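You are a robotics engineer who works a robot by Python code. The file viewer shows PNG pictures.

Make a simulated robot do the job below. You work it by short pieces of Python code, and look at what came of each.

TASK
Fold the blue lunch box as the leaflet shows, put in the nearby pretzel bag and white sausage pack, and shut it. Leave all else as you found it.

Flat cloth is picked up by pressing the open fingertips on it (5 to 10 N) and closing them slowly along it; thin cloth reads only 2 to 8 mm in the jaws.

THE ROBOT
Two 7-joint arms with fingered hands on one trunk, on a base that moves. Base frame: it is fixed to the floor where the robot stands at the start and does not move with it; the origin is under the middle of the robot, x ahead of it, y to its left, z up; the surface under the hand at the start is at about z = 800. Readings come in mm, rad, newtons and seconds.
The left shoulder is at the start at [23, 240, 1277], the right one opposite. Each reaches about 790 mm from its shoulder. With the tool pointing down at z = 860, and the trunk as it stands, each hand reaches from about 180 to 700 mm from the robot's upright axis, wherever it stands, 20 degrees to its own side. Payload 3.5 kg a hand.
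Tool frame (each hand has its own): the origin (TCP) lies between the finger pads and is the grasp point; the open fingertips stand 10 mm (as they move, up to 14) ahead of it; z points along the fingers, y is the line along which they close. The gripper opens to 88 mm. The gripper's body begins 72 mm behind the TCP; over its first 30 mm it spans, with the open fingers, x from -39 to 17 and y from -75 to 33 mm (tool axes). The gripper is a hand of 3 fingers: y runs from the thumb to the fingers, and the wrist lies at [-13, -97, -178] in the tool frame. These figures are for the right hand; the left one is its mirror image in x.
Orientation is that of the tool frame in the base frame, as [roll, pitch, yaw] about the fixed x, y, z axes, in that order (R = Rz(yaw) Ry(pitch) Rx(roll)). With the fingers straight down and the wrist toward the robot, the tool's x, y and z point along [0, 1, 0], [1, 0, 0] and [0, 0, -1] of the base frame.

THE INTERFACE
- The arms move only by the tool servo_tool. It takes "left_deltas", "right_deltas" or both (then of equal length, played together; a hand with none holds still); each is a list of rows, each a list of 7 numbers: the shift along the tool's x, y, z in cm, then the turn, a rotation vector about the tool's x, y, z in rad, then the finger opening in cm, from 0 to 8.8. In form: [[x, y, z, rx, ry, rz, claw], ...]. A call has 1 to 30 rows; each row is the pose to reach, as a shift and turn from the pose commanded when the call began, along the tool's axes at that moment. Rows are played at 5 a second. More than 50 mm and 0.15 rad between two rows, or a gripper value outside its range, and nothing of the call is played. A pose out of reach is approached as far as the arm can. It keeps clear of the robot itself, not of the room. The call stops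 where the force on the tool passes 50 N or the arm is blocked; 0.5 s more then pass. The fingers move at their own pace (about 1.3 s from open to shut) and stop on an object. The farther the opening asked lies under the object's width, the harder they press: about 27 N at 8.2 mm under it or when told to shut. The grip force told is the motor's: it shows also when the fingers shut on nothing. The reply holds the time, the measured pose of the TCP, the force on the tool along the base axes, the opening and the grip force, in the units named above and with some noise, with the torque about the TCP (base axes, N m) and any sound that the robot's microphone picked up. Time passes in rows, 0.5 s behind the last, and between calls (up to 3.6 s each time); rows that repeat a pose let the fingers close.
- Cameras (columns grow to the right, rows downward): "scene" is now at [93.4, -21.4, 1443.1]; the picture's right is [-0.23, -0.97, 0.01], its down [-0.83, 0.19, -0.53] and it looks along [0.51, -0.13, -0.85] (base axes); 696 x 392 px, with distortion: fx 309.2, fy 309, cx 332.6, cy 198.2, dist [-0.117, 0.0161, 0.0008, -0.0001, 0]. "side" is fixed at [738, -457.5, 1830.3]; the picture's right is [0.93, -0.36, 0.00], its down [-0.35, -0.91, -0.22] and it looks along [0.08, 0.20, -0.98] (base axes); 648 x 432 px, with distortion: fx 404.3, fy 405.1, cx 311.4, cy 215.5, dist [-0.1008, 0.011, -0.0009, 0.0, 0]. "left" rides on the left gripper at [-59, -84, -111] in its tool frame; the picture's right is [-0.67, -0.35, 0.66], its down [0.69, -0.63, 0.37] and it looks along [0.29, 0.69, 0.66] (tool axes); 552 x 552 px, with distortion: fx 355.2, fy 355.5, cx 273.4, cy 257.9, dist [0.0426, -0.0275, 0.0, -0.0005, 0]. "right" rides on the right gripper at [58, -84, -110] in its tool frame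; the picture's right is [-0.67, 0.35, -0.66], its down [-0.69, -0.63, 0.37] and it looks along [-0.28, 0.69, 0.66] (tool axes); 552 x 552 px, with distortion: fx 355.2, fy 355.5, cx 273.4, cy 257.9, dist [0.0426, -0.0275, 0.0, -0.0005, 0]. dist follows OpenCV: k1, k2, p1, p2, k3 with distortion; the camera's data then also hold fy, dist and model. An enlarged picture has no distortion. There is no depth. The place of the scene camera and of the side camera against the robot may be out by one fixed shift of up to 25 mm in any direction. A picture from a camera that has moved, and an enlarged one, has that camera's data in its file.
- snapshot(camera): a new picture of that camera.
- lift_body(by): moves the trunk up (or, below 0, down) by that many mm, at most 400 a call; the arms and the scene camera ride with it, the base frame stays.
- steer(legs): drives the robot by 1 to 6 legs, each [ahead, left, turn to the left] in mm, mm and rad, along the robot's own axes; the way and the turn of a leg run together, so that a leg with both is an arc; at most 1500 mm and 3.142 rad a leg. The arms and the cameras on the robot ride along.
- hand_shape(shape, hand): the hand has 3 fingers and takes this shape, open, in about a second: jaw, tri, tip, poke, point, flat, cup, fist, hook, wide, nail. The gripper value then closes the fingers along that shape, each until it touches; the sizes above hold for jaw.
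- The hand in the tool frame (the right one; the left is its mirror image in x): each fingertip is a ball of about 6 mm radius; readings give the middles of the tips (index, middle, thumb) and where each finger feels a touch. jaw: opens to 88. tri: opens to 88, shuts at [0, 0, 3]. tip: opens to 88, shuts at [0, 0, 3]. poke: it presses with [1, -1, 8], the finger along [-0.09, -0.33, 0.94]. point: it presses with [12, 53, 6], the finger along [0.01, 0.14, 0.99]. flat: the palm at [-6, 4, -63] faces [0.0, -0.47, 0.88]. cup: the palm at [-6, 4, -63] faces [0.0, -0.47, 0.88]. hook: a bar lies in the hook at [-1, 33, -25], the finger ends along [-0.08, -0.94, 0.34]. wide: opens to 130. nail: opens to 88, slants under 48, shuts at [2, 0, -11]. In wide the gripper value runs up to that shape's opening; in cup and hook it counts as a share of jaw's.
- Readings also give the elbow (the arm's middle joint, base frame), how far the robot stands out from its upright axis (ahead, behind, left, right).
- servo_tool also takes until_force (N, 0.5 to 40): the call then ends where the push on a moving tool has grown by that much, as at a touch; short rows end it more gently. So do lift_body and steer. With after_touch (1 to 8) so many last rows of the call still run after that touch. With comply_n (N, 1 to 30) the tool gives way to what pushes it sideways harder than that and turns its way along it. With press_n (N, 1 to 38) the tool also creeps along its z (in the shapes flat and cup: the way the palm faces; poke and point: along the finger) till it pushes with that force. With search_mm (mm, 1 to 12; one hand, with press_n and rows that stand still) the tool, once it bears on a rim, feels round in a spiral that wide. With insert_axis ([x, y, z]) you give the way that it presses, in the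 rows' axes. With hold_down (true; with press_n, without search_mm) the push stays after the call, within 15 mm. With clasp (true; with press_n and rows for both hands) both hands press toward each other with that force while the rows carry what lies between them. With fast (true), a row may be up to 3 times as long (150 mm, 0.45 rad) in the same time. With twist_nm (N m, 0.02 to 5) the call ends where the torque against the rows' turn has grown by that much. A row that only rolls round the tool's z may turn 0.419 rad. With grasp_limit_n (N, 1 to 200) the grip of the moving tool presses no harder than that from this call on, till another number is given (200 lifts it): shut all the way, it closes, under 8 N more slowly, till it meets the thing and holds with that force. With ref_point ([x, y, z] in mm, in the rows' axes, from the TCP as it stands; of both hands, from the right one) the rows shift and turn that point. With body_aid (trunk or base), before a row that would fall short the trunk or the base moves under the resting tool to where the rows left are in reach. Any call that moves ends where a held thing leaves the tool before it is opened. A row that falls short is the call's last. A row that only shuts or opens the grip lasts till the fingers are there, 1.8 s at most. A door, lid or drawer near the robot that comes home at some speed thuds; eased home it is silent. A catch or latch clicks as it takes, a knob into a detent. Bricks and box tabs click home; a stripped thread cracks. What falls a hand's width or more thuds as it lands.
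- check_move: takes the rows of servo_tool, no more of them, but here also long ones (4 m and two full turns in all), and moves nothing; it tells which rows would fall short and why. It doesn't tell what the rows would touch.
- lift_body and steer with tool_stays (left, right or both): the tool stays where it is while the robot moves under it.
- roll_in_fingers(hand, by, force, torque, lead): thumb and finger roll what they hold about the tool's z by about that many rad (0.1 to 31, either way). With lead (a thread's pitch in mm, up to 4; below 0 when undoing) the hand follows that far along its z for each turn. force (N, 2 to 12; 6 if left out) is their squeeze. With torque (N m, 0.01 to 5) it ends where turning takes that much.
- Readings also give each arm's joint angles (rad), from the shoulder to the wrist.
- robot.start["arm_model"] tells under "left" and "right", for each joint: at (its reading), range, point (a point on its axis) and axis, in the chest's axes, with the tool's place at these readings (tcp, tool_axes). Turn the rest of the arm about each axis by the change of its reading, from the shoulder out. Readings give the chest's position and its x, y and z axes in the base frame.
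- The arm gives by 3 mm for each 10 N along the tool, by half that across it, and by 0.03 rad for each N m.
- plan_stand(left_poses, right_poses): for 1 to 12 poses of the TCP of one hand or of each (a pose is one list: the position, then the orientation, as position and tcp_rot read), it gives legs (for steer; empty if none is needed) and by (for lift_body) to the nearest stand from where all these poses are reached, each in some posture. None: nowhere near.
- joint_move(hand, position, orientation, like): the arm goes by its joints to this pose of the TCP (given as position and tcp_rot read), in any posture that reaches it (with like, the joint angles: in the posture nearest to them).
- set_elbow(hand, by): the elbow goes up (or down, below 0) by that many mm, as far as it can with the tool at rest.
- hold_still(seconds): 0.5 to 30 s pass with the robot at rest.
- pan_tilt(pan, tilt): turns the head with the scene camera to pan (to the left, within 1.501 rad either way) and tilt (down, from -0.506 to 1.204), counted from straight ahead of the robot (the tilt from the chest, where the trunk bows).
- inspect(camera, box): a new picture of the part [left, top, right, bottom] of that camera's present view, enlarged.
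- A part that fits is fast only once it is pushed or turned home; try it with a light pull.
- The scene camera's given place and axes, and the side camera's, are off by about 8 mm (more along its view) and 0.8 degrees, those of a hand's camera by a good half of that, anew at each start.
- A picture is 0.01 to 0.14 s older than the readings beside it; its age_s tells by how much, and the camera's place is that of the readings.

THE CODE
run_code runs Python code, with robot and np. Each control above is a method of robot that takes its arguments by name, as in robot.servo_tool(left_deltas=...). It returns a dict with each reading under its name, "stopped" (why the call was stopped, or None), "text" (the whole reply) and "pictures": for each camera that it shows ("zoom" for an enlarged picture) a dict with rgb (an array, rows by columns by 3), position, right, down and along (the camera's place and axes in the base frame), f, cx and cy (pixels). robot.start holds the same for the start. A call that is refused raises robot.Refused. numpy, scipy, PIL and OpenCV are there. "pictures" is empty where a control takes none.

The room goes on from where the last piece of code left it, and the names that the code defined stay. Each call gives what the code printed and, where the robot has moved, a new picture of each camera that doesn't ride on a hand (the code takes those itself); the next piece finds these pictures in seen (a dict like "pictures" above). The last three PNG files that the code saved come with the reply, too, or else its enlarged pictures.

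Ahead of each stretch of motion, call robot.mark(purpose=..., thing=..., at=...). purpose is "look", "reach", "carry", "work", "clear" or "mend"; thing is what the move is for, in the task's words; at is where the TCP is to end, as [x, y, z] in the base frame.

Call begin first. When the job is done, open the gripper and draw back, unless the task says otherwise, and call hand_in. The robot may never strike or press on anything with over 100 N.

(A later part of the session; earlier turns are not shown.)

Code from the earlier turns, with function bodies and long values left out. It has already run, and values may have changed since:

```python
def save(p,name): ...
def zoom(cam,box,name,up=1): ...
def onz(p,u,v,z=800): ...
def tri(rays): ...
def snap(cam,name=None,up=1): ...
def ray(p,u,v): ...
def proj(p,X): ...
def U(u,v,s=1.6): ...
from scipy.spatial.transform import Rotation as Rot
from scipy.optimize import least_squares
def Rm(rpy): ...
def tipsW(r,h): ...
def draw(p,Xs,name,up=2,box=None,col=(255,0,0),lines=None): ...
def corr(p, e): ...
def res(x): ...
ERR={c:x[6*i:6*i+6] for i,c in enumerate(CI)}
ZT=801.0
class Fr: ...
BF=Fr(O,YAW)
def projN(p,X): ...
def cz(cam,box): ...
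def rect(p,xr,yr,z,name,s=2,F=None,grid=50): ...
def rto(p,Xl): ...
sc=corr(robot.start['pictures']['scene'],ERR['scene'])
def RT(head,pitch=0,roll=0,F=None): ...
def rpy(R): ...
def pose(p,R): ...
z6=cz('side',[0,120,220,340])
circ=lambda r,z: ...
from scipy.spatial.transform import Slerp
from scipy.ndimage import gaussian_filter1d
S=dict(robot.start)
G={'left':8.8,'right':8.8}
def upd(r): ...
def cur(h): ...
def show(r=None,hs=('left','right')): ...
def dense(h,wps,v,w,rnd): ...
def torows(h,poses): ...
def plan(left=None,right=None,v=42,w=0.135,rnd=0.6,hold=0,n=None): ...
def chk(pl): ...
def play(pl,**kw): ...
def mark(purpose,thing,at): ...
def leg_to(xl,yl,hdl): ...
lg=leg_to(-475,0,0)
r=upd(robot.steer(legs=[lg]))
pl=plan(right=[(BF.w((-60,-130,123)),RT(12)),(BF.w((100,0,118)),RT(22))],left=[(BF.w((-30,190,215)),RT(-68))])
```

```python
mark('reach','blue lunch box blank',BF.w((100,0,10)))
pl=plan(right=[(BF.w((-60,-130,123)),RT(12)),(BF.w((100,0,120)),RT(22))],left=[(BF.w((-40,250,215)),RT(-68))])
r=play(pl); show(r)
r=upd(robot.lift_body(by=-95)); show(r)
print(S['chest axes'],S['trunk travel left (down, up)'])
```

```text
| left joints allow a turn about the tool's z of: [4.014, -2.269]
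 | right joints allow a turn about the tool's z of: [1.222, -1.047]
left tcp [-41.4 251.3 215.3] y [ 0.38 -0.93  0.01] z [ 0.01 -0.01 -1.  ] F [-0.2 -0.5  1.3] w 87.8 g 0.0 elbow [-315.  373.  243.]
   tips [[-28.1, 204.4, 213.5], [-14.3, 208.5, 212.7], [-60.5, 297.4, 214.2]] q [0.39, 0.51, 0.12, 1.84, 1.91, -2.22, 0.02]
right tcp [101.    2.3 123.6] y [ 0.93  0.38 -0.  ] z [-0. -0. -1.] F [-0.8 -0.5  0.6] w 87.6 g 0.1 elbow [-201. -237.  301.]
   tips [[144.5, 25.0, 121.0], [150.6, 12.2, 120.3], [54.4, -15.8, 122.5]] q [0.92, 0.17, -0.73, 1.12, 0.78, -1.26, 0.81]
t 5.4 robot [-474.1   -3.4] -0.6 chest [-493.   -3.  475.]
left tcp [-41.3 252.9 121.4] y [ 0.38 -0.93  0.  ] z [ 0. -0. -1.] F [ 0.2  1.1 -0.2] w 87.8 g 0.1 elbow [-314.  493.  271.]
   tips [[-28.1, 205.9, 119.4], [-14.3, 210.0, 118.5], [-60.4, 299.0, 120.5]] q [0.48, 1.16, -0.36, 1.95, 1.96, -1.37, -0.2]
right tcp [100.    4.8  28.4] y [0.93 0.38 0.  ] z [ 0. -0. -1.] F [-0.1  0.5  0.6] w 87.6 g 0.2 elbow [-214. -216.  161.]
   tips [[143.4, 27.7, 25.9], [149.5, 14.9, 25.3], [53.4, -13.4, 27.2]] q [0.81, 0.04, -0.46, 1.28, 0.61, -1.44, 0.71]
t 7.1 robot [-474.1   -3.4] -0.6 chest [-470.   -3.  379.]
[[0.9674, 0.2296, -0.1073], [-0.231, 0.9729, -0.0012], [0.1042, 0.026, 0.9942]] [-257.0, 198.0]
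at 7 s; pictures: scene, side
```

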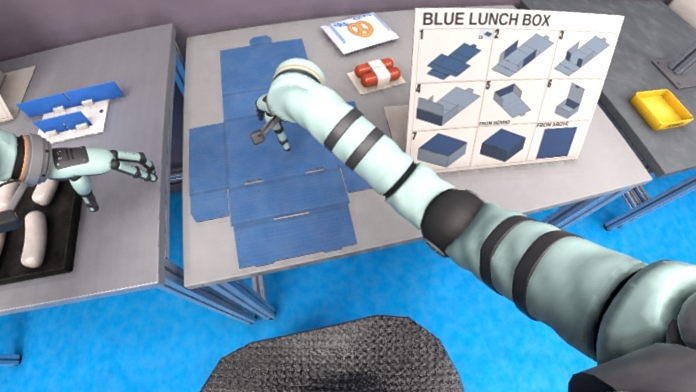

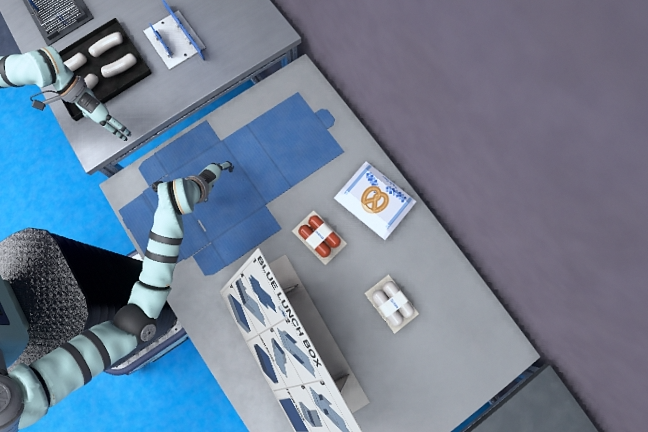

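```python
pl=plan(right=[(BF.w((105,0,16)),RT(22,1)),(BF.w((105,0,2)),RT(22,1))],v=5,rnd=0.3)
r=play(pl,until_force=3); show(r,('right',))
def still(h,n=3,g=None,**kw):
    if g is not None: G[h]=g
    return upd(robot.servo_tool(**{h+'_deltas':[[0,0,0,0,0,0,G[h]]]*n},**kw))
r=still('right',3,press_n=6,hold_down=True); show(r,('right',))
```

```text
STOPPED: stopped in row 6 (right hand): the force on the tool changed by as much as was asked; the commanded pose now lies on the row's line, as far along as the tool got
 | right joints allow a turn about the tool's z of: [1.047, -1.222]
 | stopped in row 6 (right hand): the force on the tool changed by as much as was asked; the commanded pose now lies on the row's line, as far along as the tool got
right tcp [106.7  -0.8  11.5] y [0.93 0.37 0.01] z [ 0.01  0.01 -1.  ] F [ 1.5 -0.1  0.7] w 87.6 g 0.1 elbow [-202. -234.  168.]
   tips [[150.5, 21.6, 9.7], [156.4, 8.8, 9.0], [60.0, -18.4, 9.6]] q [0.85, 0.13, -0.6, 1.23, 0.65, -1.31, 0.78]
t 8.9 robot [-474.1   -3.4] -0.6 chest [-471.   -3.  380.]
 | left_mean force: [-0.13, -0.07, 0.13]
 | right_mean force: [-0.39, -0.45, 4.03]
 | right_still pressing with: 6
 | right_touch: [-, [-8.5, 53.0, 8.8], [-0.1, -50.5, 6.9]]
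 | right joints allow a turn about the tool's z of: [1.047, -1.222]
right tcp [105.6  -2.5   9.9] y [0.93 0.37 0.02] z [ 0.02  0.01 -1.  ] F [-0.1 -0.5  7.9] w 87.2 g 0.1 elbow [-206. -236.  166.]
   tips [[149.4, 19.9, 8.5], [155.7, 6.1, 7.8], [58.8, -20.1, 7.6]] q [0.84, 0.13, -0.6, 1.23, 0.65, -1.3, 0.78]
t 9.7 robot [-474.1   -3.5] -0.6 chest [-471.   -4.  380.]
at 10 s; pictures: scene, side
```

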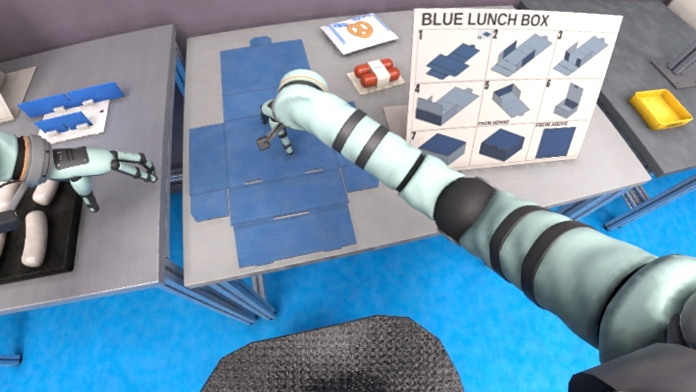

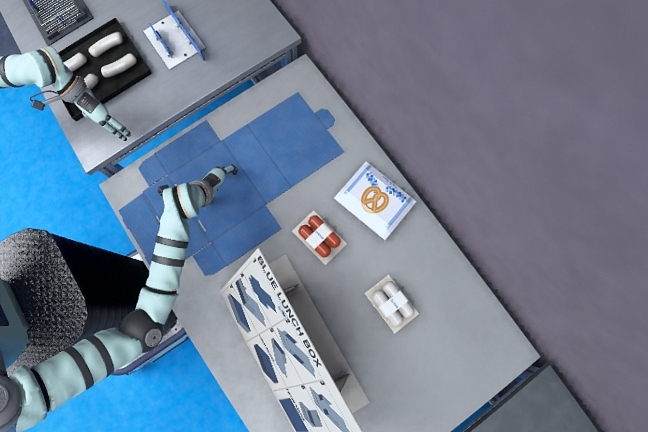

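```python
mark('carry','blue lunch box blank',BF.w((-110,0,10)))
r=upd(robot.steer(legs=[[-215,-1,0]])); show(r)
S1=cz('side',[20,80,340,330])
rect(S1,(-420,300),(-280,280),2,'b.png',1.6);
```

```text
| right_touch: [-, [-8.5, 50.0, 9.8], [-0.2, -51.2, 7.4]]
left tcp [-253.8  253.7  120.1] y [ 0.38 -0.92  0.  ] z [-0. -0. -1.] F [-0.9  0.3  0. ] w 87.8 g 0.0 elbow [-526.  495.  266.]
   tips [[-240.3, 206.8, 118.1], [-226.5, 210.9, 117.2], [-273.1, 299.7, 119.2]] q [0.48, 1.15, -0.36, 1.94, 1.96, -1.38, -0.2]
right tcp [-106.7    2.6   10.2] y [0.93 0.37 0.02] z [ 0.02  0.01 -1.  ] F [-3.6 -0.7  6.9] w 87.1 g 0.1 elbow [-416. -230.  170.]
   tips [[-63.0, 25.2, 8.9], [-58.6, 11.7, 8.7], [-154.3, -16.1, 8.4]] q [0.84, 0.13, -0.6, 1.23, 0.64, -1.3, 0.78]
t 12.0 robot [-685.6   -2.8] -0.2 chest [-684.   -3.  378.]
at 12 s; pictures: scene, side, b.png
```

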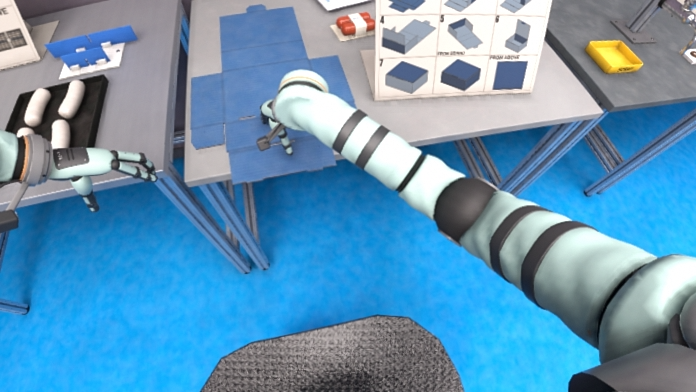

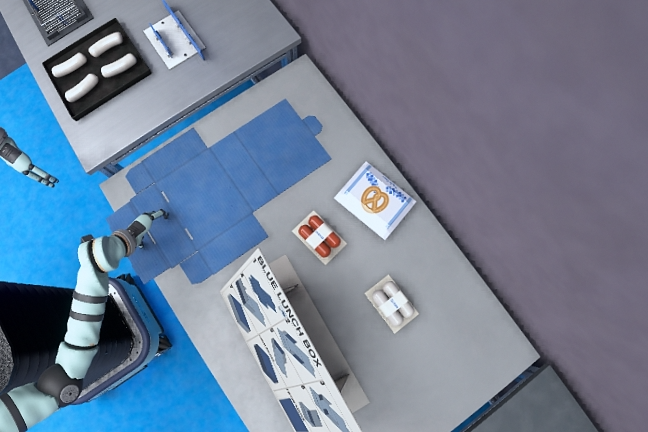

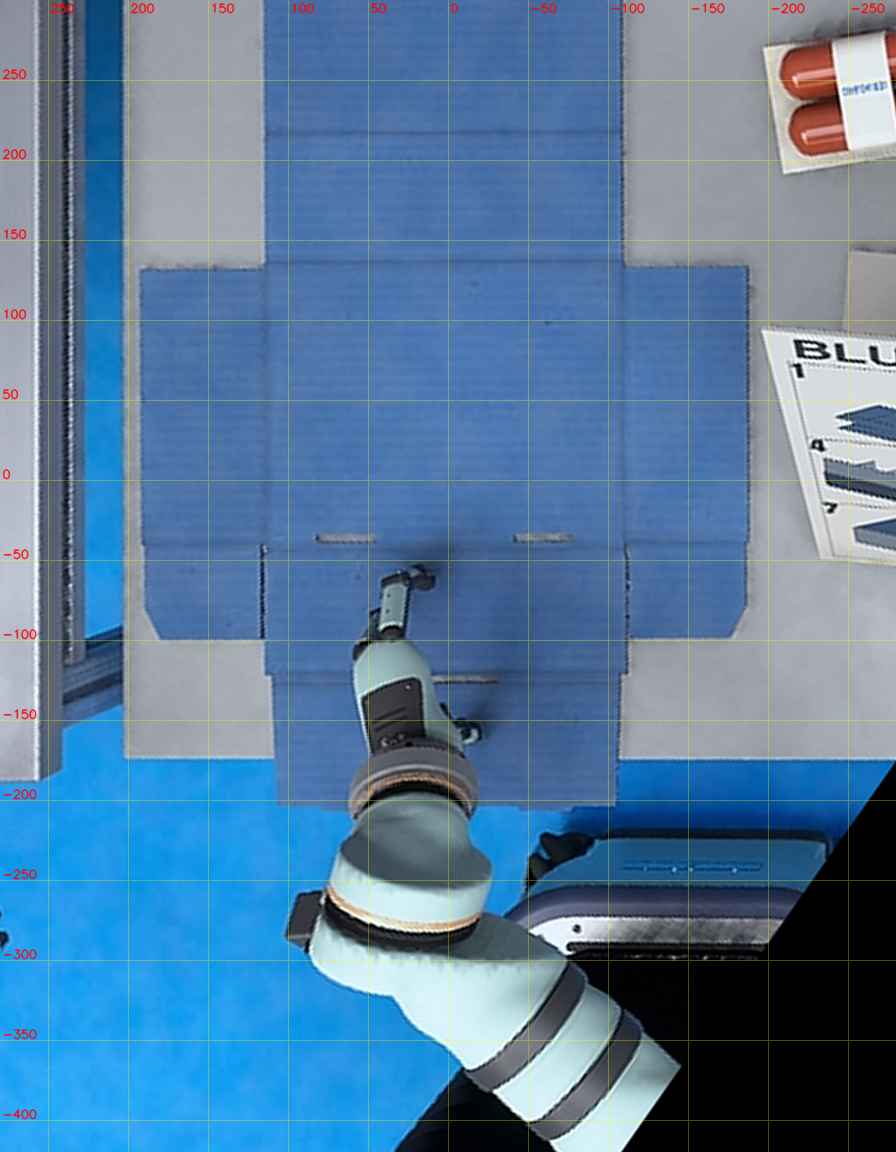

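```python
Rp=RT(-63,72)
pl=plan(left=[(BF.w((-255,185,25)),RT(-63,55),5.0),(BF.w((-213,128,1)),Rp,4.0),(BF.w((-195,90,1)),Rp,4.0,20)])
print(len(pl['left']),chk(pl))
pl2={'left':pl['left']+[(BF.w((-195-d,90,1)),Rp,4.0) for d in(45,90,135,180)]}
print(chk(pl2))
```

```text
13 every row is in reach
left fingertips at the last pose, as now bent (base frame): [[323.0, -63.0, 849.0], [334.0, -55.0, 850.0], [306.0, -36.0, 755.0]]
every row is in reach
left fingertips at the last pose, as now bent (base frame): [[148.0, -106.0, 848.0], [159.0, -98.0, 849.0], [132.0, -79.0, 754.0]]
at 12 s; pictures: scene, side
```

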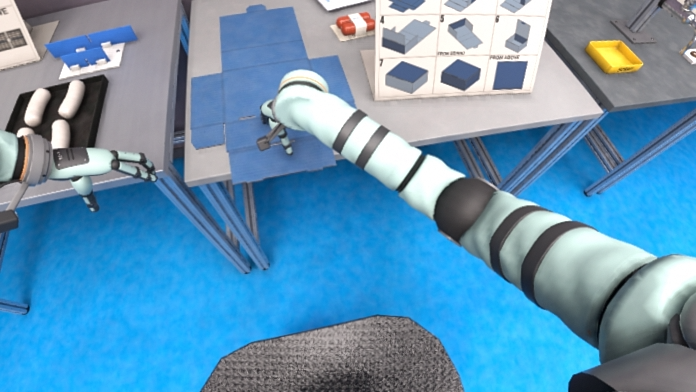

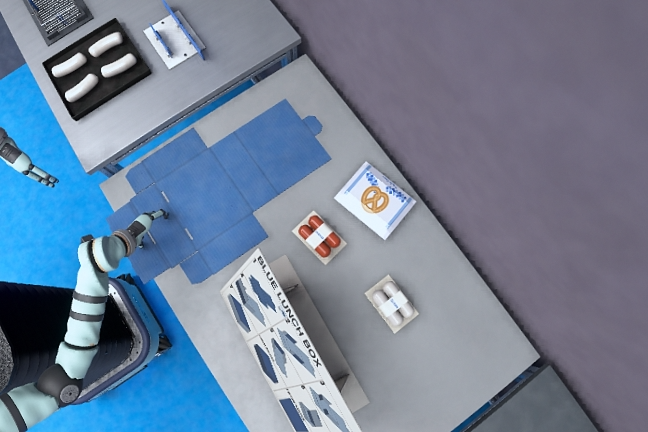

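```python
mark('reach','blue lunch box blank, overhanging edge',BF.w((-195,90,1)))
r=play(pl); show(r)
p=snap('left','a.png',1.6)
z_=cz('scene',[150,100,350,220]); draw(z_,tipsW(S,'left'),'b.png',1.6)
```

```text
| right_touch: [-, [-7.6, 53.4, 9.6], [0.2, -50.8, 7.4]]
 | left joints allow a turn about the tool's z of: [2.618, -2.094]
left tcp [-194.7   89.7    1.4] y [ 0.14 -0.27  0.95] z [ 0.43 -0.85 -0.31] F [-0.1 -0.2  0.9] w 39.9 g 0.0 elbow [-535.  262.   94.]
   tips [[-193.9, 77.1, 24.8], [-181.5, 84.1, 25.6], [-197.6, 95.3, -24.5]] q [0.36, 0.11, 0.08, 0.96, 2.62, -1.55, -1.62]
right tcp [-104.9    0.2   10.1] y [0.93 0.37 0.02] z [ 0.02  0.01 -1.  ] F [-0.2  0.6  1.1] w 88.1 g 0.0 elbow [-413. -236.  168.]
   tips [[-61.3, 22.8, 8.8], [-54.8, 10.2, 8.4], [-152.6, -18.5, 8.3]] q [0.84, 0.13, -0.6, 1.23, 0.64, -1.3, 0.78]
t 15.1 robot [-685.4   -2.8] -0.2 chest [-682.   -4.  379.]
at 15 s; pictures: scene, side, a.png, b.png
```

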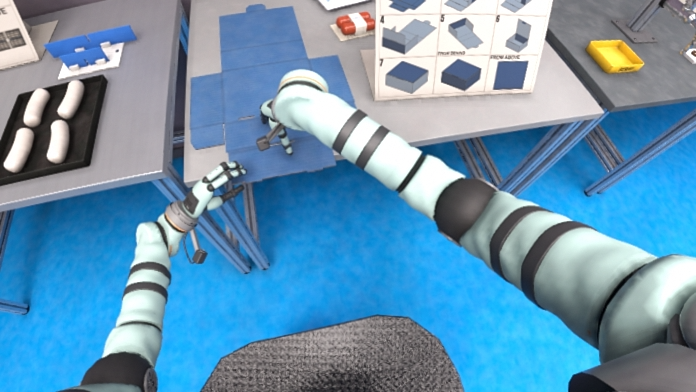

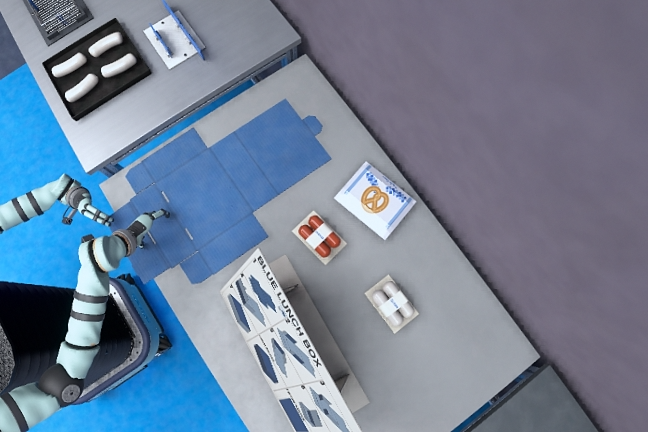

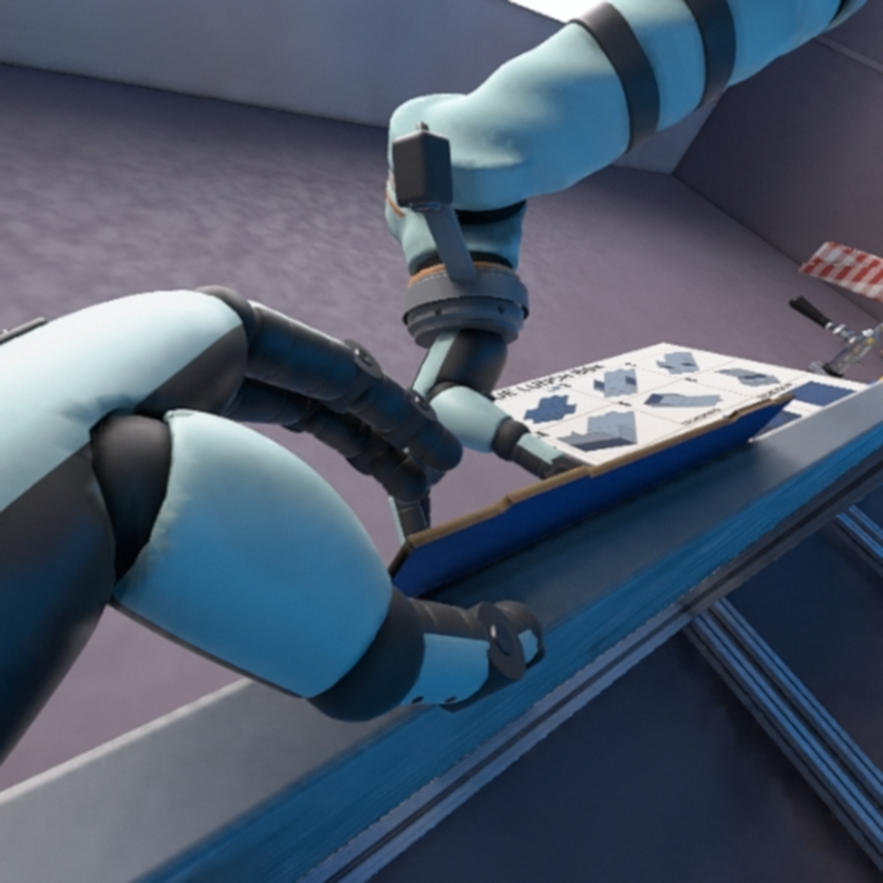

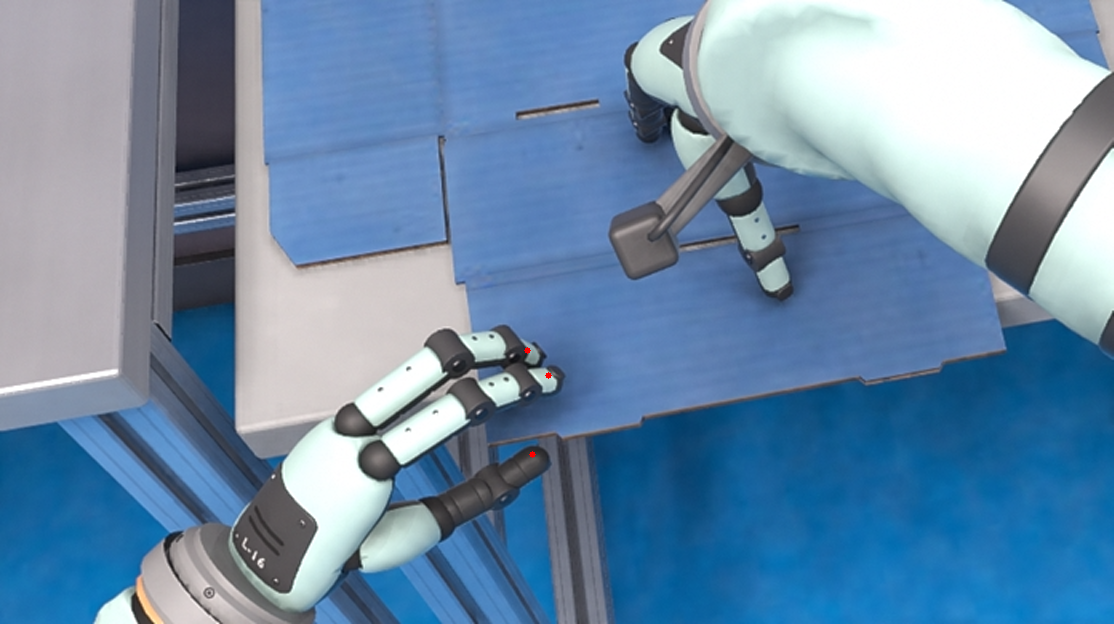

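```python
mark('carry','blue lunch box blank',BF.w((-375,90,1)))
pl=plan(left=[(None,None,0.0)],right=[(BF.w((-108,2,22)),RT(22,1))],n=3,hold=2)
r=play(pl,grasp_limit_n=14); show(r)
```

```text
| left_mean force: [0.24, 0.36, 0.86]
 | left_touch: [[-5.3, 1.2, 6.2], [9.6, 1.0, 5.6], [0.4, -3.6, 1.3]]
 | right_mean force: [-0.19, 0.14, 0.07]
 | left joints allow a turn about the tool's z of: [2.618, -2.094]
 | right joints allow a turn about the tool's z of: [1.222, -1.222]
left tcp [-194.    90.4    2. ] y [ 0.14 -0.27  0.95] z [ 0.43 -0.85 -0.31] F [-0.2 -0.7  1.2] w 0.2 g 2.9 elbow [-535.  263.   96.]
   tips [[-195.8, 83.5, 5.8], [-183.4, 89.8, 5.9], [-194.0, 90.9, -7.6]] q [0.36, 0.11, 0.08, 0.96, 2.62, -1.55, -1.62]
right tcp [-108.6    2.9   21.8] y [0.93 0.37 0.02] z [ 0.02  0.01 -1.  ] F [-0.8  0.7 -0.1] w 88.1 g 0.1 elbow [-408. -244.  174.]
   tips [[-64.9, 25.5, 20.5], [-58.5, 12.9, 20.1], [-156.2, -15.9, 20.0]] q [0.88, 0.19, -0.68, 1.28, 0.71, -1.33, 0.87]
t 16.6 robot [-685.4   -2.8] -0.2 chest [-682.   -4.  379.]
at 17 s; pictures: scene, side
```

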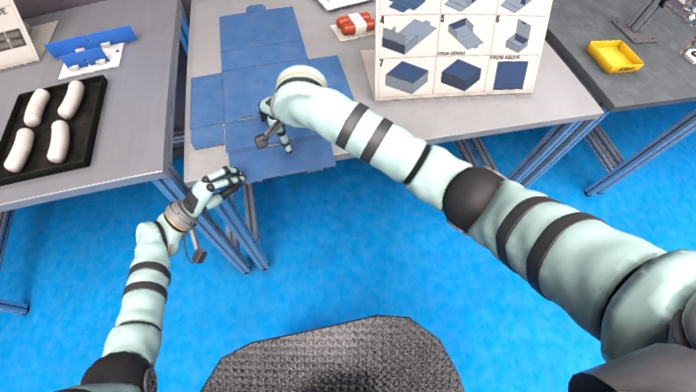

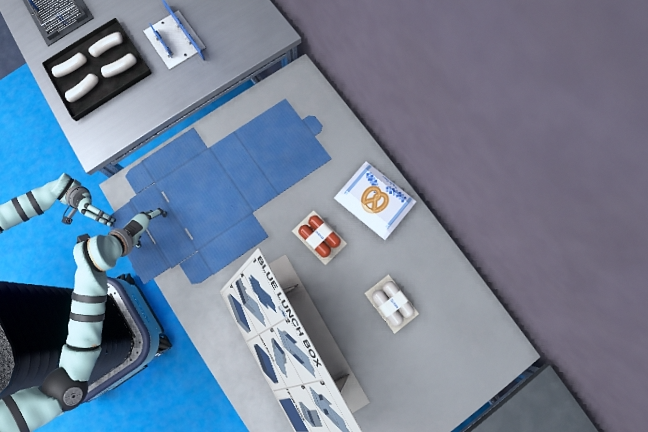

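```python
p,R=cur('left')
pl=plan(left=[(p+BF.R@[-180,0,0],R,0.0)],v=20)
r=play(pl); show(r)
S1=cz('side',[20,80,340,330])
rect(S1,(-420,300),(-280,280),2,'b.png',1.6);
```

```text
| left_touch: [[-6.3, -1.0, 4.3], [9.2, -0.5, 4.1], [-0.7, -5.3, 0.8]]
 | left joints allow a turn about the tool's z of: [2.793, -1.396]
left tcp [-375.4   88.5    3.8] y [ 0.14 -0.27  0.95] z [ 0.44 -0.85 -0.3 ] F [ 0.4 -0.1  0.4] w 0.2 g 14.4 elbow [-720.  256.   85.]
   tips [[-379.7, 83.3, 5.0], [-365.1, 89.4, 6.4], [-377.1, 88.0, -5.1]] q [-0.23, 0.07, -0.02, 1.58, 2.57, -1.54, -1.58]
right tcp [-108.6    3.1   21.8] y [0.93 0.37 0.02] z [ 0.02  0.01 -1.  ] F [ 0.2  0.4 -0.2] w 88.1 g 0.0 elbow [-407. -246.  177.]
   tips [[-64.9, 25.7, 20.5], [-58.4, 13.1, 20.1], [-156.2, -15.7, 20.0]] q [0.88, 0.19, -0.68, 1.27, 0.71, -1.32, 0.86]
t 19.0 robot [-685.4   -2.8] -0.2 chest [-683.   -3.  380.]
at 19 s; pictures: scene, side, b.png
```

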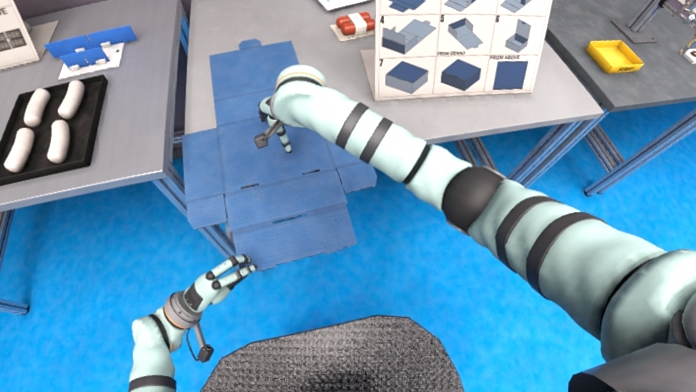

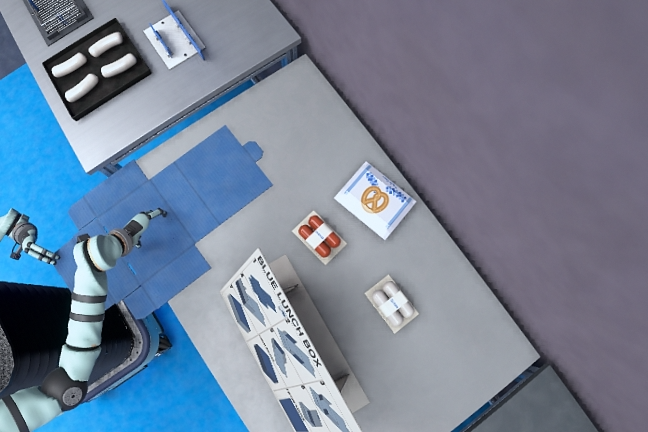

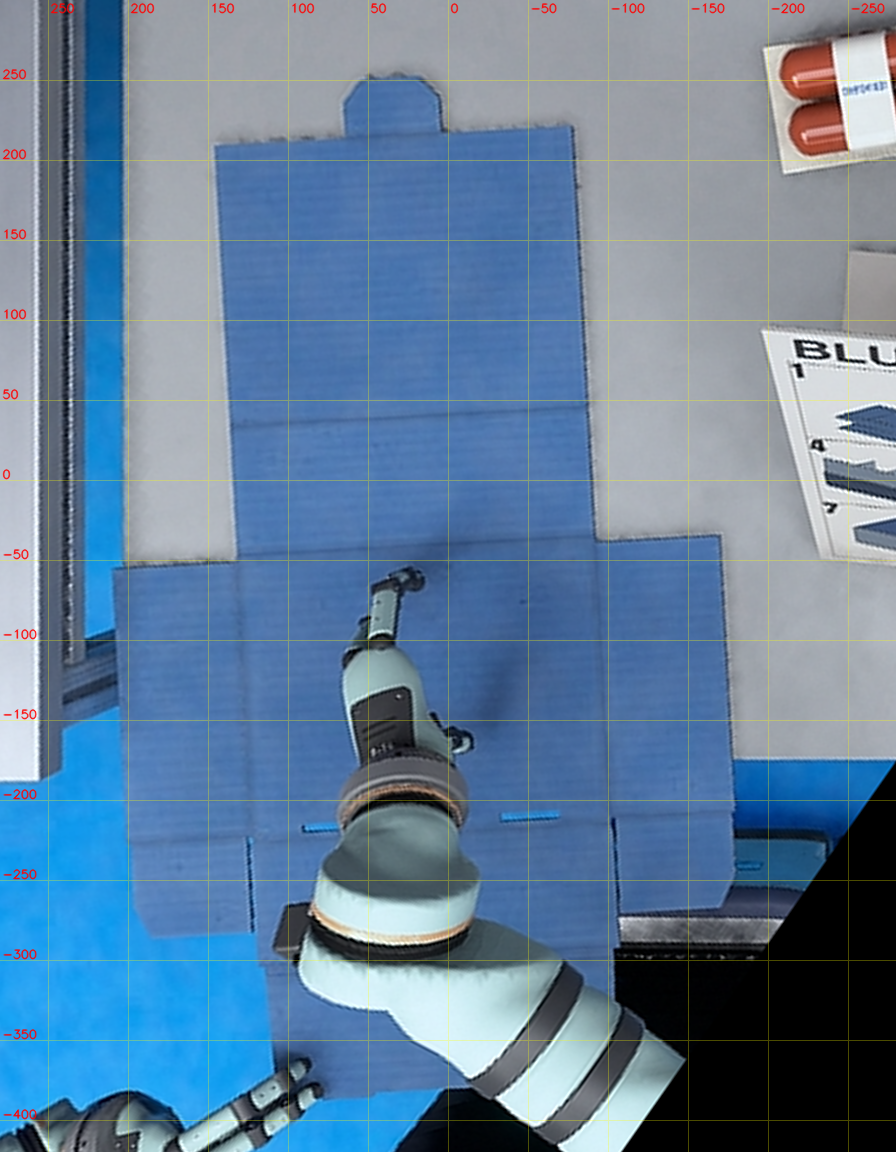

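```python
def mkKF(x,y,yawdeg,z=0): 
    o=BF.w((x,y,z)); return Fr(o[:2],BF.yaw+np.radians(yawdeg),o[2])
KF=mkKF(-217.5,10.4,3.1)
mark('work','blue lunch box: hold the bottom down',BF.w((-108,8,10)))
pl=plan(right=[(BF.w((-108,8,14)),RT(22,1)),(BF.w((-108,8,3)),RT(22,1))],v=5,rnd=0.3)
r=play(pl,until_force=3)
r=still('right',3,press_n=8,hold_down=True); show(r,('right',))
def thumb(g): return np.array([0,-(g*5+6),2.0])
def at_tip(tipw,R,off): return np.array(tipw)-R@off
def wallpt(side,th,r=60,x=22,off=7):
    t=np.radians(th); return KF.w((x,side*(112+r*np.cos(t)+off*np.sin(t)),1+r*np.sin(t)-off*np.cos(t)))
Rs=RT(-66,72,F=KF); p,R=cur('left')
mark('reach','left side wall',at_tip(wallpt(1,-6),Rs,thumb(5)))
pl=plan(left=[(p+BF.R@[-6,12,0],R,3.0),(BF.w((-385,150,5)),R,5.0),(at_tip(KF.w((-60,232,-14)),Rs,thumb(5)),Rs,5.0),(at_tip(KF.w((10,215,-14)),Rs,thumb(5)),Rs,5.0,30),(at_tip(wallpt(1,-6),Rs,thumb(5)),Rs,5.0,20)],rnd=0.4)
print(len(pl['left']),chk(pl))
print(np.round([KF.l(q[0]) for q in pl['left']]))
```

```text
| left_mean force: [1.21, 0.55, -0.01]
 | left_touch: [[-6.0, -0.8, 3.4], [8.6, -1.6, 3.4], [-1.1, -5.0, 0.7]]
 | right_mean force: [-0.09, -1.07, 5.58]
 | right_still pressing with: 8
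 | right_touch: [-, [-7.6, 52.2, 9.2], [0.7, -51.5, 7.1]]
 | right joints allow a turn about the tool's z of: [1.222, -1.222]
right tcp [-109.     7.     9.9] y [0.92 0.38 0.02] z [ 0.02  0.01 -1.  ] F [-1.2 -1.6  8.1] w 82.2 g 0.1 elbow [-404. -238.  179.]
   tips [[-65.5, 29.9, 8.4], [-58.8, 17.1, 8.5], [-156.5, -12.1, 8.3]] q [0.89, 0.17, -0.7, 1.22, 0.69, -1.28, 0.84]
t 21.6 robot [-685.4   -2.8] -0.2 chest [-683.   -4.  378.]
12 every row is in reach
left fingertips at the last pose, as now bent (base frame): [[287.0, 28.0, 820.0], [299.0, 38.0, 821.0], [289.0, 35.0, 810.0]]
[[-155.   90.    4.]
 [-158.   97.    4.]
 [-159.  123.    4.]
 [-147.  156.    6.]
 [-115.  182.   10.]
 [ -82.  206.   13.]
 [ -50.  221.   16.]
 [ -21.  216.   16.]
 [   6.  208.   16.]
 [  17.  192.   17.]
 [  23.  173.   17.]
 [  25.  164.   18.]]
at 22 s; pictures: scene, side
```

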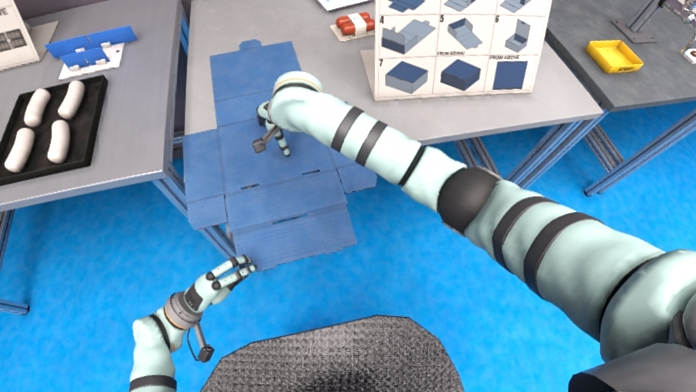

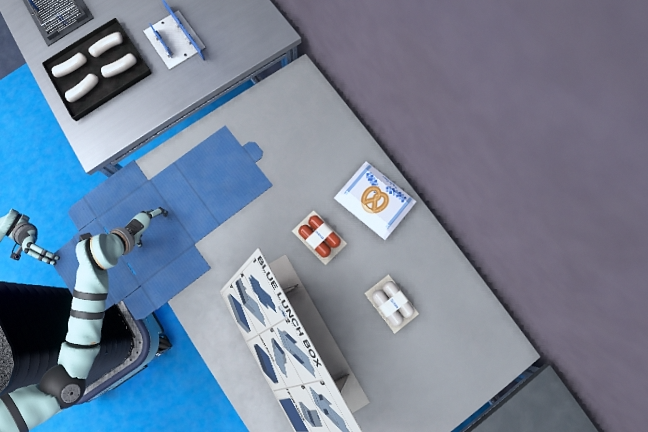

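```python
r=play(pl); show(r)
z_=cz('scene',[130,110,370,280]); draw(z_,tipsW(S,'left'),'b.png',1.6)
```

```text
| right_still pressing with: 8
 | right_touch: [-, [-7.8, 52.6, 9.4], [0.1, -50.8, 7.5]]
 | left joints allow a turn about the tool's z of: [2.618, -1.396]
left tcp [-201.3  178.6   19.3] y [ 0.14 -0.28  0.95] z [ 0.43 -0.85 -0.31] F [ 0.8 -0.9 -1.1] w 50.3 g 0.2 elbow [-535.  282.   96.]
   tips [[-199.5, 164.3, 47.2], [-187.9, 172.0, 47.5], [-205.0, 184.8, -11.7]] q [0.37, 0.15, 0.36, 0.98, 2.57, -1.83, -1.34]
right tcp [-109.5    7.3    9.8] y [0.92 0.38 0.02] z [ 0.02  0.01 -1.  ] F [-1.6 -1.1  7.6] w 81.8 g 0.0 elbow [-408. -240.  174.]
   tips [[-66.0, 30.3, 8.3], [-59.9, 17.5, 7.6], [-155.2, -11.9, 8.5]] q [0.88, 0.17, -0.7, 1.23, 0.69, -1.28, 0.84]
t 25.2 robot [-685.4   -2.8] -0.2 chest [-682.   -4.  378.]
at 25 s; pictures: scene, side, b.png
```

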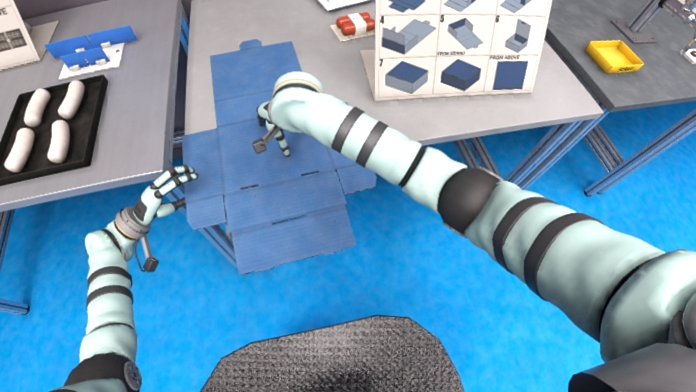

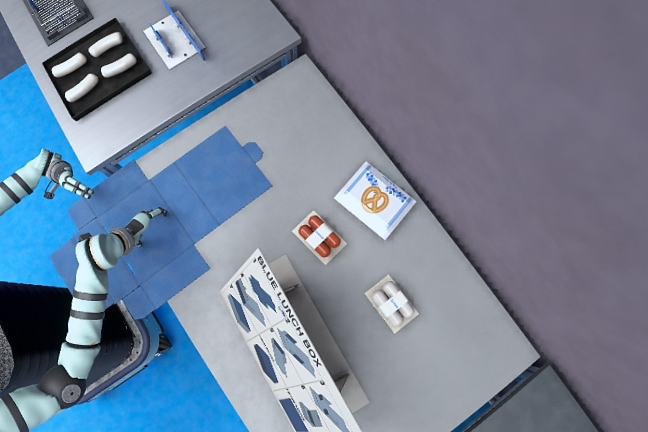

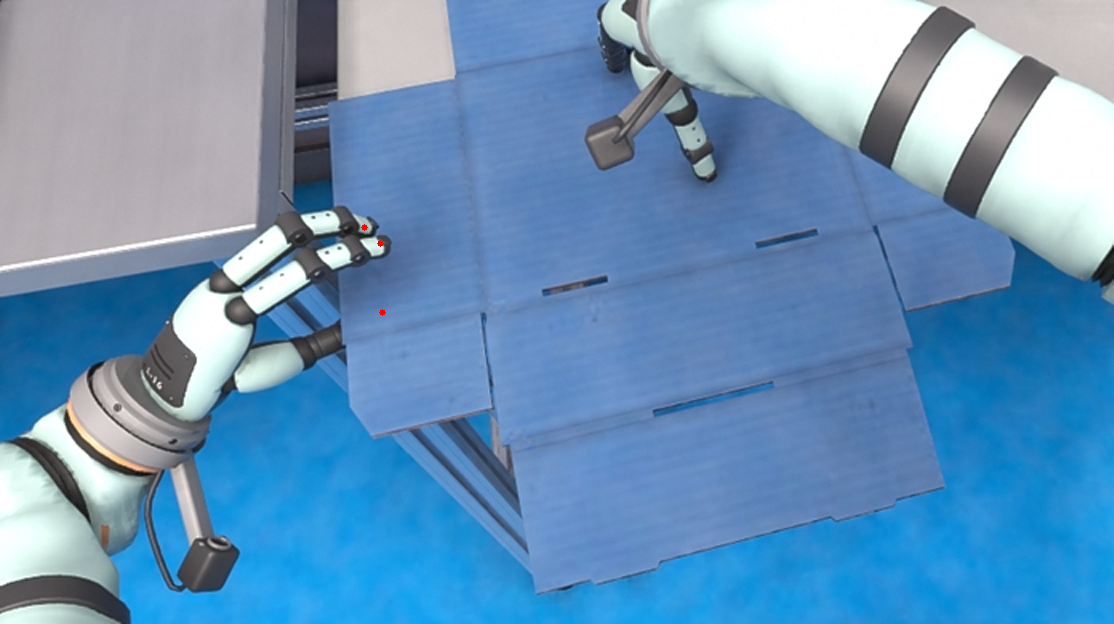

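```python
def rotx(a): return Rot.from_euler('x',a,degrees=True).as_matrix()
def roty(a): return Rot.from_euler('y',a,degrees=True).as_matrix()
ANG=dict(sl=0,sr=0,el=0,er=0,f=0,t1=0,t2=0,b=0,lid=0,tg=0)
def hinge(T,p,R):
    Rr,t=T; p=np.array(p,float); return (Rr@R, Rr@(p-R@p)+t)
HZ=0.9
def frames(a):
    I=(np.eye(3),np.zeros(3)); T={'base':I}
    T['sl']=hinge(I,(0,112,HZ),rotx(a['sl'])); T['sr']=hinge(I,(0,-112,HZ),rotx(-a['sr']))
    T['el']=hinge(T['sl'],(0.5,0,HZ),roty(a['el'])); T['er']=hinge(T['sr'],(0.5,0,HZ),roty(a['er']))
    T['f']=hinge(I,(-1.5,0,HZ),roty(a['f'])); T['t1']=hinge(T['f'],(-80.3,0,HZ),roty(a['t1'])); T['t2']=hinge(T['t1'],(-86,0,HZ),roty(a['t2']))
    T['b']=hinge(I,(177,0,HZ),roty(-a['b'])); T['lid']=hinge(T['b'],(258,0,HZ),roty(-a['lid'])); T['tg']=hinge(T['lid'],(434.5,0,HZ),roty(-a['tg']))
    return T
POLY={'base':[(-1.5,112),(177,112),(177,-112),(-1.5,-112)],'sl':[(0.5,112),(0.5,189.5),(173,189.5),(173,112)],
'el':[(0.5,115),(-58,115),(-58,177.3),(-38.3,187.6),(0.5,187.6)],'f':[(-1.5,112.7),(-80.3,112.7),(-80.3,-112.7),(-1.5,-112.7)],
't1':[(-80.3,33),(-86,33),(-86,-33),(-80.3,-33)],
't2':[(-86,108.5),(-162,105.6),(-162,78),(-165,77),(-165,47),(-162,46),(-162,-46),(-165,-47),(-165,-77),(-162,-78),(-162,-105.6),(-86,-108.5)],
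'b':[(177,112),(258,112),(258,-112),(177,-112)],'lid':[(258,111.5),(434,111.5),(434,-111.5),(258,-111.5)],
'tg':[(434.5,31),(456,31),(470,18),(470,-18),(456,-31),(434.5,-31)]}
POLY['sr']=[(x,-y) for x,y in POLY['sl']]; POLY['er']=[(x,-y) for x,y in POLY['el']]
def mp(panel,x,y,a=None,F=None,z=HZ):
    Rr,t=frames(a or ANG)[panel]; return (F or KF).w(Rr@np.array([x,y,z])+t)
def model(a=None,F=None): return [[mp(k,x,y,a,F) for x,y in P+P[:1]] for k,P in POLY.items()]
mark('work','left side wall',at_tip(wallpt(1,112),Rs,thumb(5)))
pl=plan(left=[(at_tip(wallpt(1,t),Rs,thumb(5)),Rs,5.0) for t in range(4,113,12)],v=13,rnd=0.3,hold=1)
r=play(pl); show(r)
pl=plan(left=[(at_tip(wallpt(1,t),Rs,thumb(5)),Rs,5.0) for t in (100,88,76,66)],v=15,rnd=0.3)
r=play(pl); show(r)
z_=cz('scene',[130,90,370,280]); a=dict(ANG,sl=85); draw(z_,tipsW(S,'left'),'b.png',1.6,lines=model(a))
z2=cz('side',[40,130,230,330]); draw(z2,tipsW(S,'left'),'c.png',1.8,lines=model(a))
```

```text
| left_touch: [-, -, [-1.2, -26.9, 6.1]]
 | right_still pressing with: 8
 | right_touch: [-, [-7.7, 54.6, 9.2], [3.4, -50.1, 6.7]]
 | left joints allow a turn about the tool's z of: [2.967, -1.396]
left tcp [-196.5   98.3   87.7] y [ 0.14 -0.28  0.95] z [ 0.43 -0.84 -0.31] F [-0.6  2.9  0.7] w 48.5 g 0.2 elbow [-560.  246.   85.]
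   tips [[-194.7, 83.9, 115.5], [-183.1, 91.8, 115.9], [-199.6, 103.9, 59.2]] q [0.28, 0.04, 0.21, 1.4, 2.35, -1.48, -1.27]
right tcp [-106.6    8.8   10.3] y [0.92 0.38 0.02] z [ 0.02  0.   -1.  ] F [ 2.  -1.2  7.6] w 78.9 g 0.0 elbow [-407. -239.  178.]
   tips [[-63.1, 31.7, 8.7], [-55.1, 19.3, 7.9], [-150.3, -8.3, 7.9]] q [0.89, 0.17, -0.69, 1.22, 0.69, -1.28, 0.84]
t 28.1 robot [-685.4   -2.8] -0.2 chest [-682.   -4.  378.]
 | right_still pressing with: 8
 | right_touch: [-, [-8.5, 51.9, 9.5], [3.7, -51.0, 6.3]]
 | left joints allow a turn about the tool's z of: [2.967, -1.047]
left tcp [-198.3  147.7   82.3] y [ 0.13 -0.27  0.95] z [ 0.43 -0.85 -0.3 ] F [-0.2 -0.5 -0.8] w 49.6 g 0.0 elbow [-556.  273.   88.]
   tips [[-196.7, 133.6, 110.3], [-185.1, 141.4, 110.7], [-202.0, 154.7, 51.8]] q [0.28, 0.12, 0.26, 1.34, 2.48, -1.57, -1.25]
right tcp [-106.3    9.2   10.5] y [0.92 0.38 0.02] z [ 0.02  0.01 -1.  ] F [1.7 0.2 8.5] w 77.8 g 0.1 elbow [-406. -239.  176.]
   tips [[-62.9, 32.3, 9.1], [-57.1, 20.1, 8.6], [-150.0, -8.0, 8.0]] q [0.89, 0.17, -0.7, 1.22, 0.68, -1.27, 0.84]
t 29.7 robot [-685.4   -2.8] -0.2 chest [-682.   -4.  378.]
at 30 s; pictures: scene, side, b.png, c.png
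```

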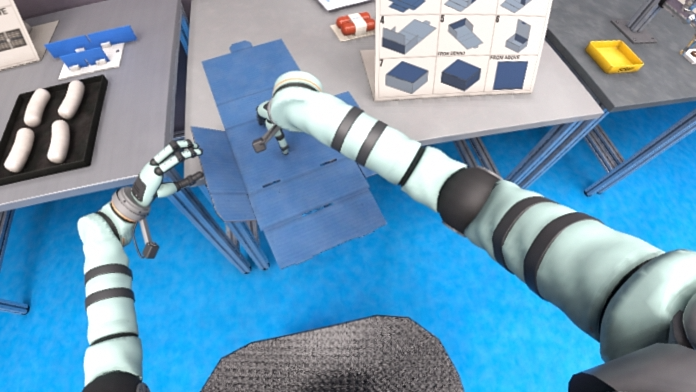

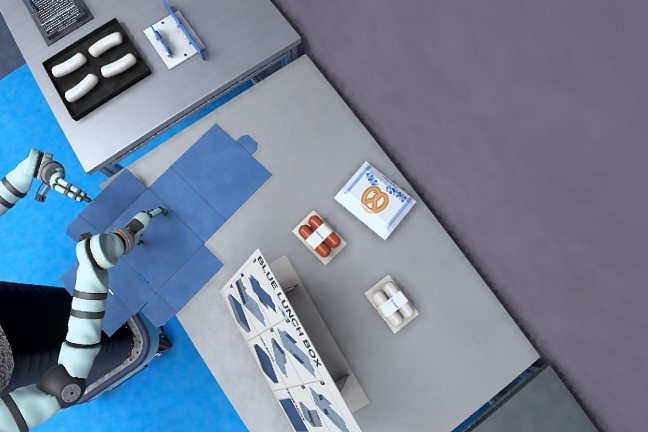

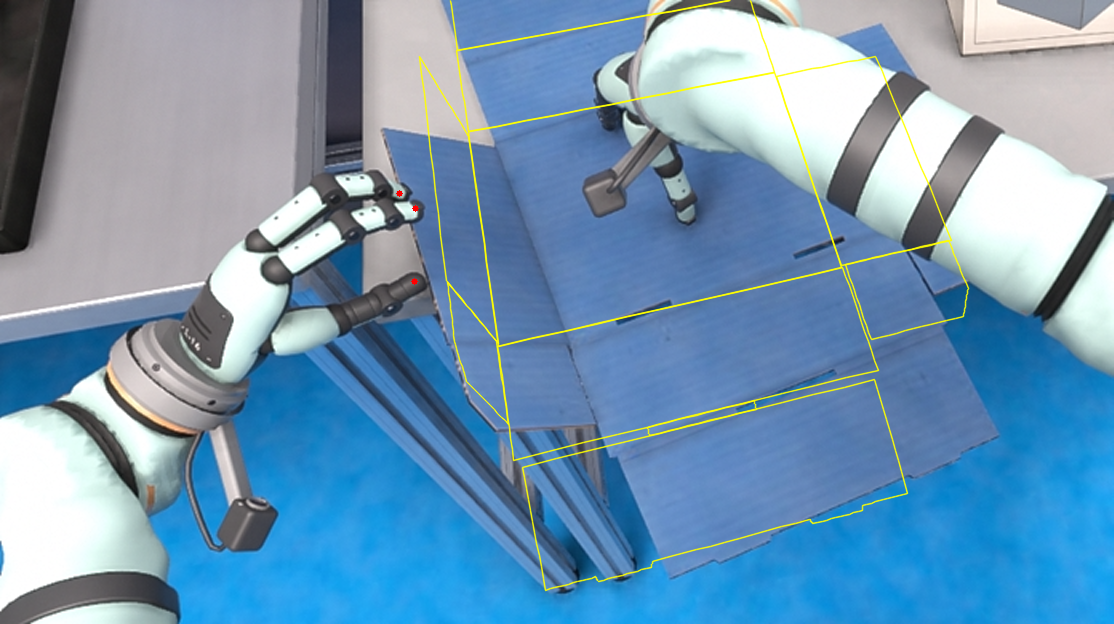

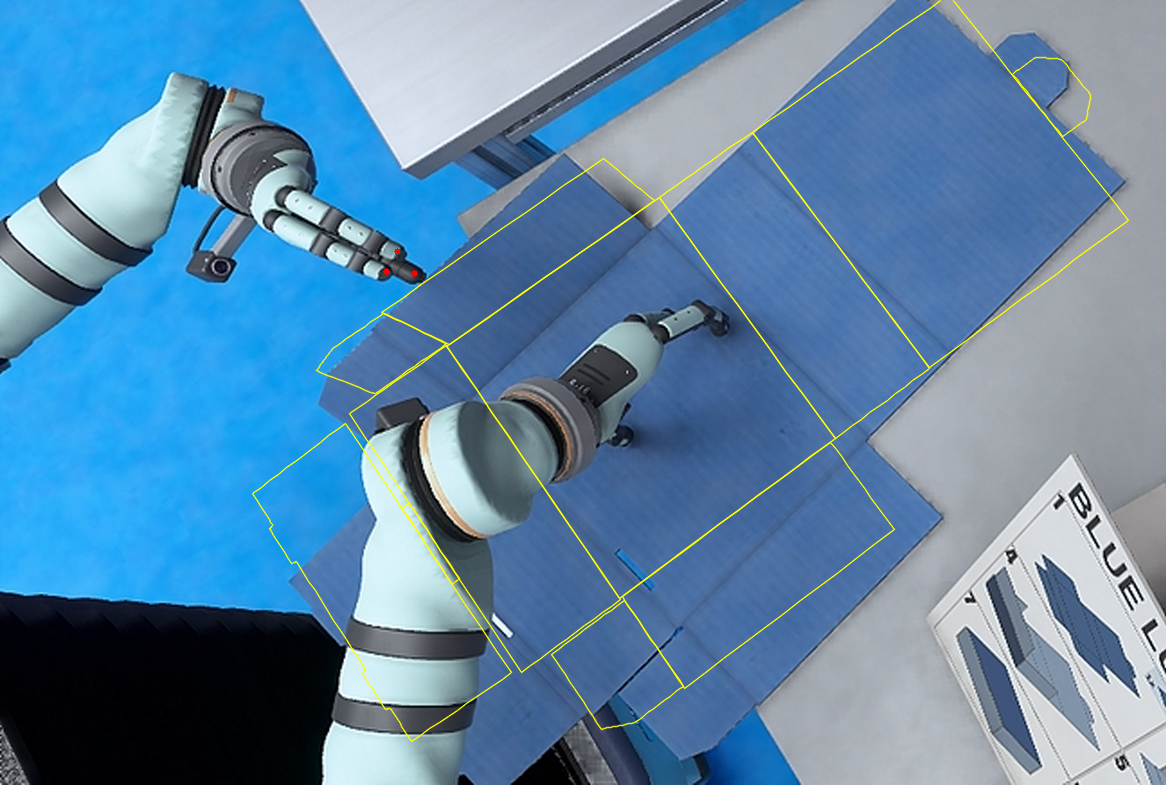

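```python
KP=[-217.5,10.4,3.1]
def fit(clicks,free,pose=True,verbose=True):
    global KF,KP
    def un(x):
        a=dict(ANG); a.update({k:x[3+i] for i,k in enumerate(free)}); kp=x[:3] if pose else KP
        return a,mkKF(*kp)
    def rs(x):
        a,F=un(x); r=[]
        for p,up,L in clicks:
            for pan,px,py,u,v in L:
                X=mp(pan,px,py,a,F); r+=list((proj(p,X)-U(u,v,up))/p['f']*np.linalg.norm(X-p['position']))
        return np.r_[r,(x[:3]-KP)*1e-3,[(x[3+i]-ANG[k])*2e-3 for i,k in enumerate(free)]]
    s=least_squares(rs,np.r_[KP,[ANG[k] for k in free]],loss='soft_l1',f_scale=1.5)
    a,F=un(s.x); ANG.update(a); KF=F
    if pose: KP=list(s.x[:3])
    if verbose: print('pose',np.round(KP,1),{k:round(float(v),1) for k,v in ANG.items()},'\nres',s.fun[:-3-len(free)].round(1))
ANG['sl']=50
fit([(z_,1.6,[('sl',173,189.5,382,128),('sl',173,112,495,147),('el',-58,115,593,427),('el',-58,177.3,497,430),('t2',-162,105.6,668,577),('t2',-162,-105.6,998,436),('sr',173,-189.5,880,24)]),
(z2,1.8,[('lid',434,-111.5,1125,181),('sr',173,-189.5,942,518),('sr',173,-112,868,442),('sl',173,189.5,565,154),('el',-58,177.3,320,403),('t2',-162,105.6,289,579),('er',-58,-177.3,681,759)])],['sl','el','f'])
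draw(z_,tipsW(S,'left'),'b.png',1.6,lines=model()); print(KF.l(tipsW(S,'right')),KF.l(tipsW(S,'left')))
print(KF.l(BF.w((-199.6,103.9,59.2))))
```

```text
pose [-211.4  -31.5   11.7] {'sl': 38.5, 'sr': 0.0, 'el': -2.6, 'er': 0.0, 'f': -0.4, 't1': 0.0, 't2': 0.0, 'b': 0.0, 'lid': 0.0, 'tg': 0.0} 
res [-0.2 -0.8  0.8 -0.3  0.3 -1.1 -1.2  0.3  1.  -1.1  0.  -1.6  0.9  0.4  0.   0.5 -0.3 -0.1 -2.7 -0.2 -1.  -0.3 -1.1 -0.5  0.8  0.7 -0.6 -0.6]
[[158.285  32.318   9.052]
 [161.516  19.191   8.58 ]
 [ 64.821  10.495   7.985]] [[ 47.902 158.634 110.291]
 [ 60.862 163.93  110.655]
 [ 46.992 180.397  51.782]]
[ 39.007 130.154  59.2  ]
at 30 s; pictures: b.png
```

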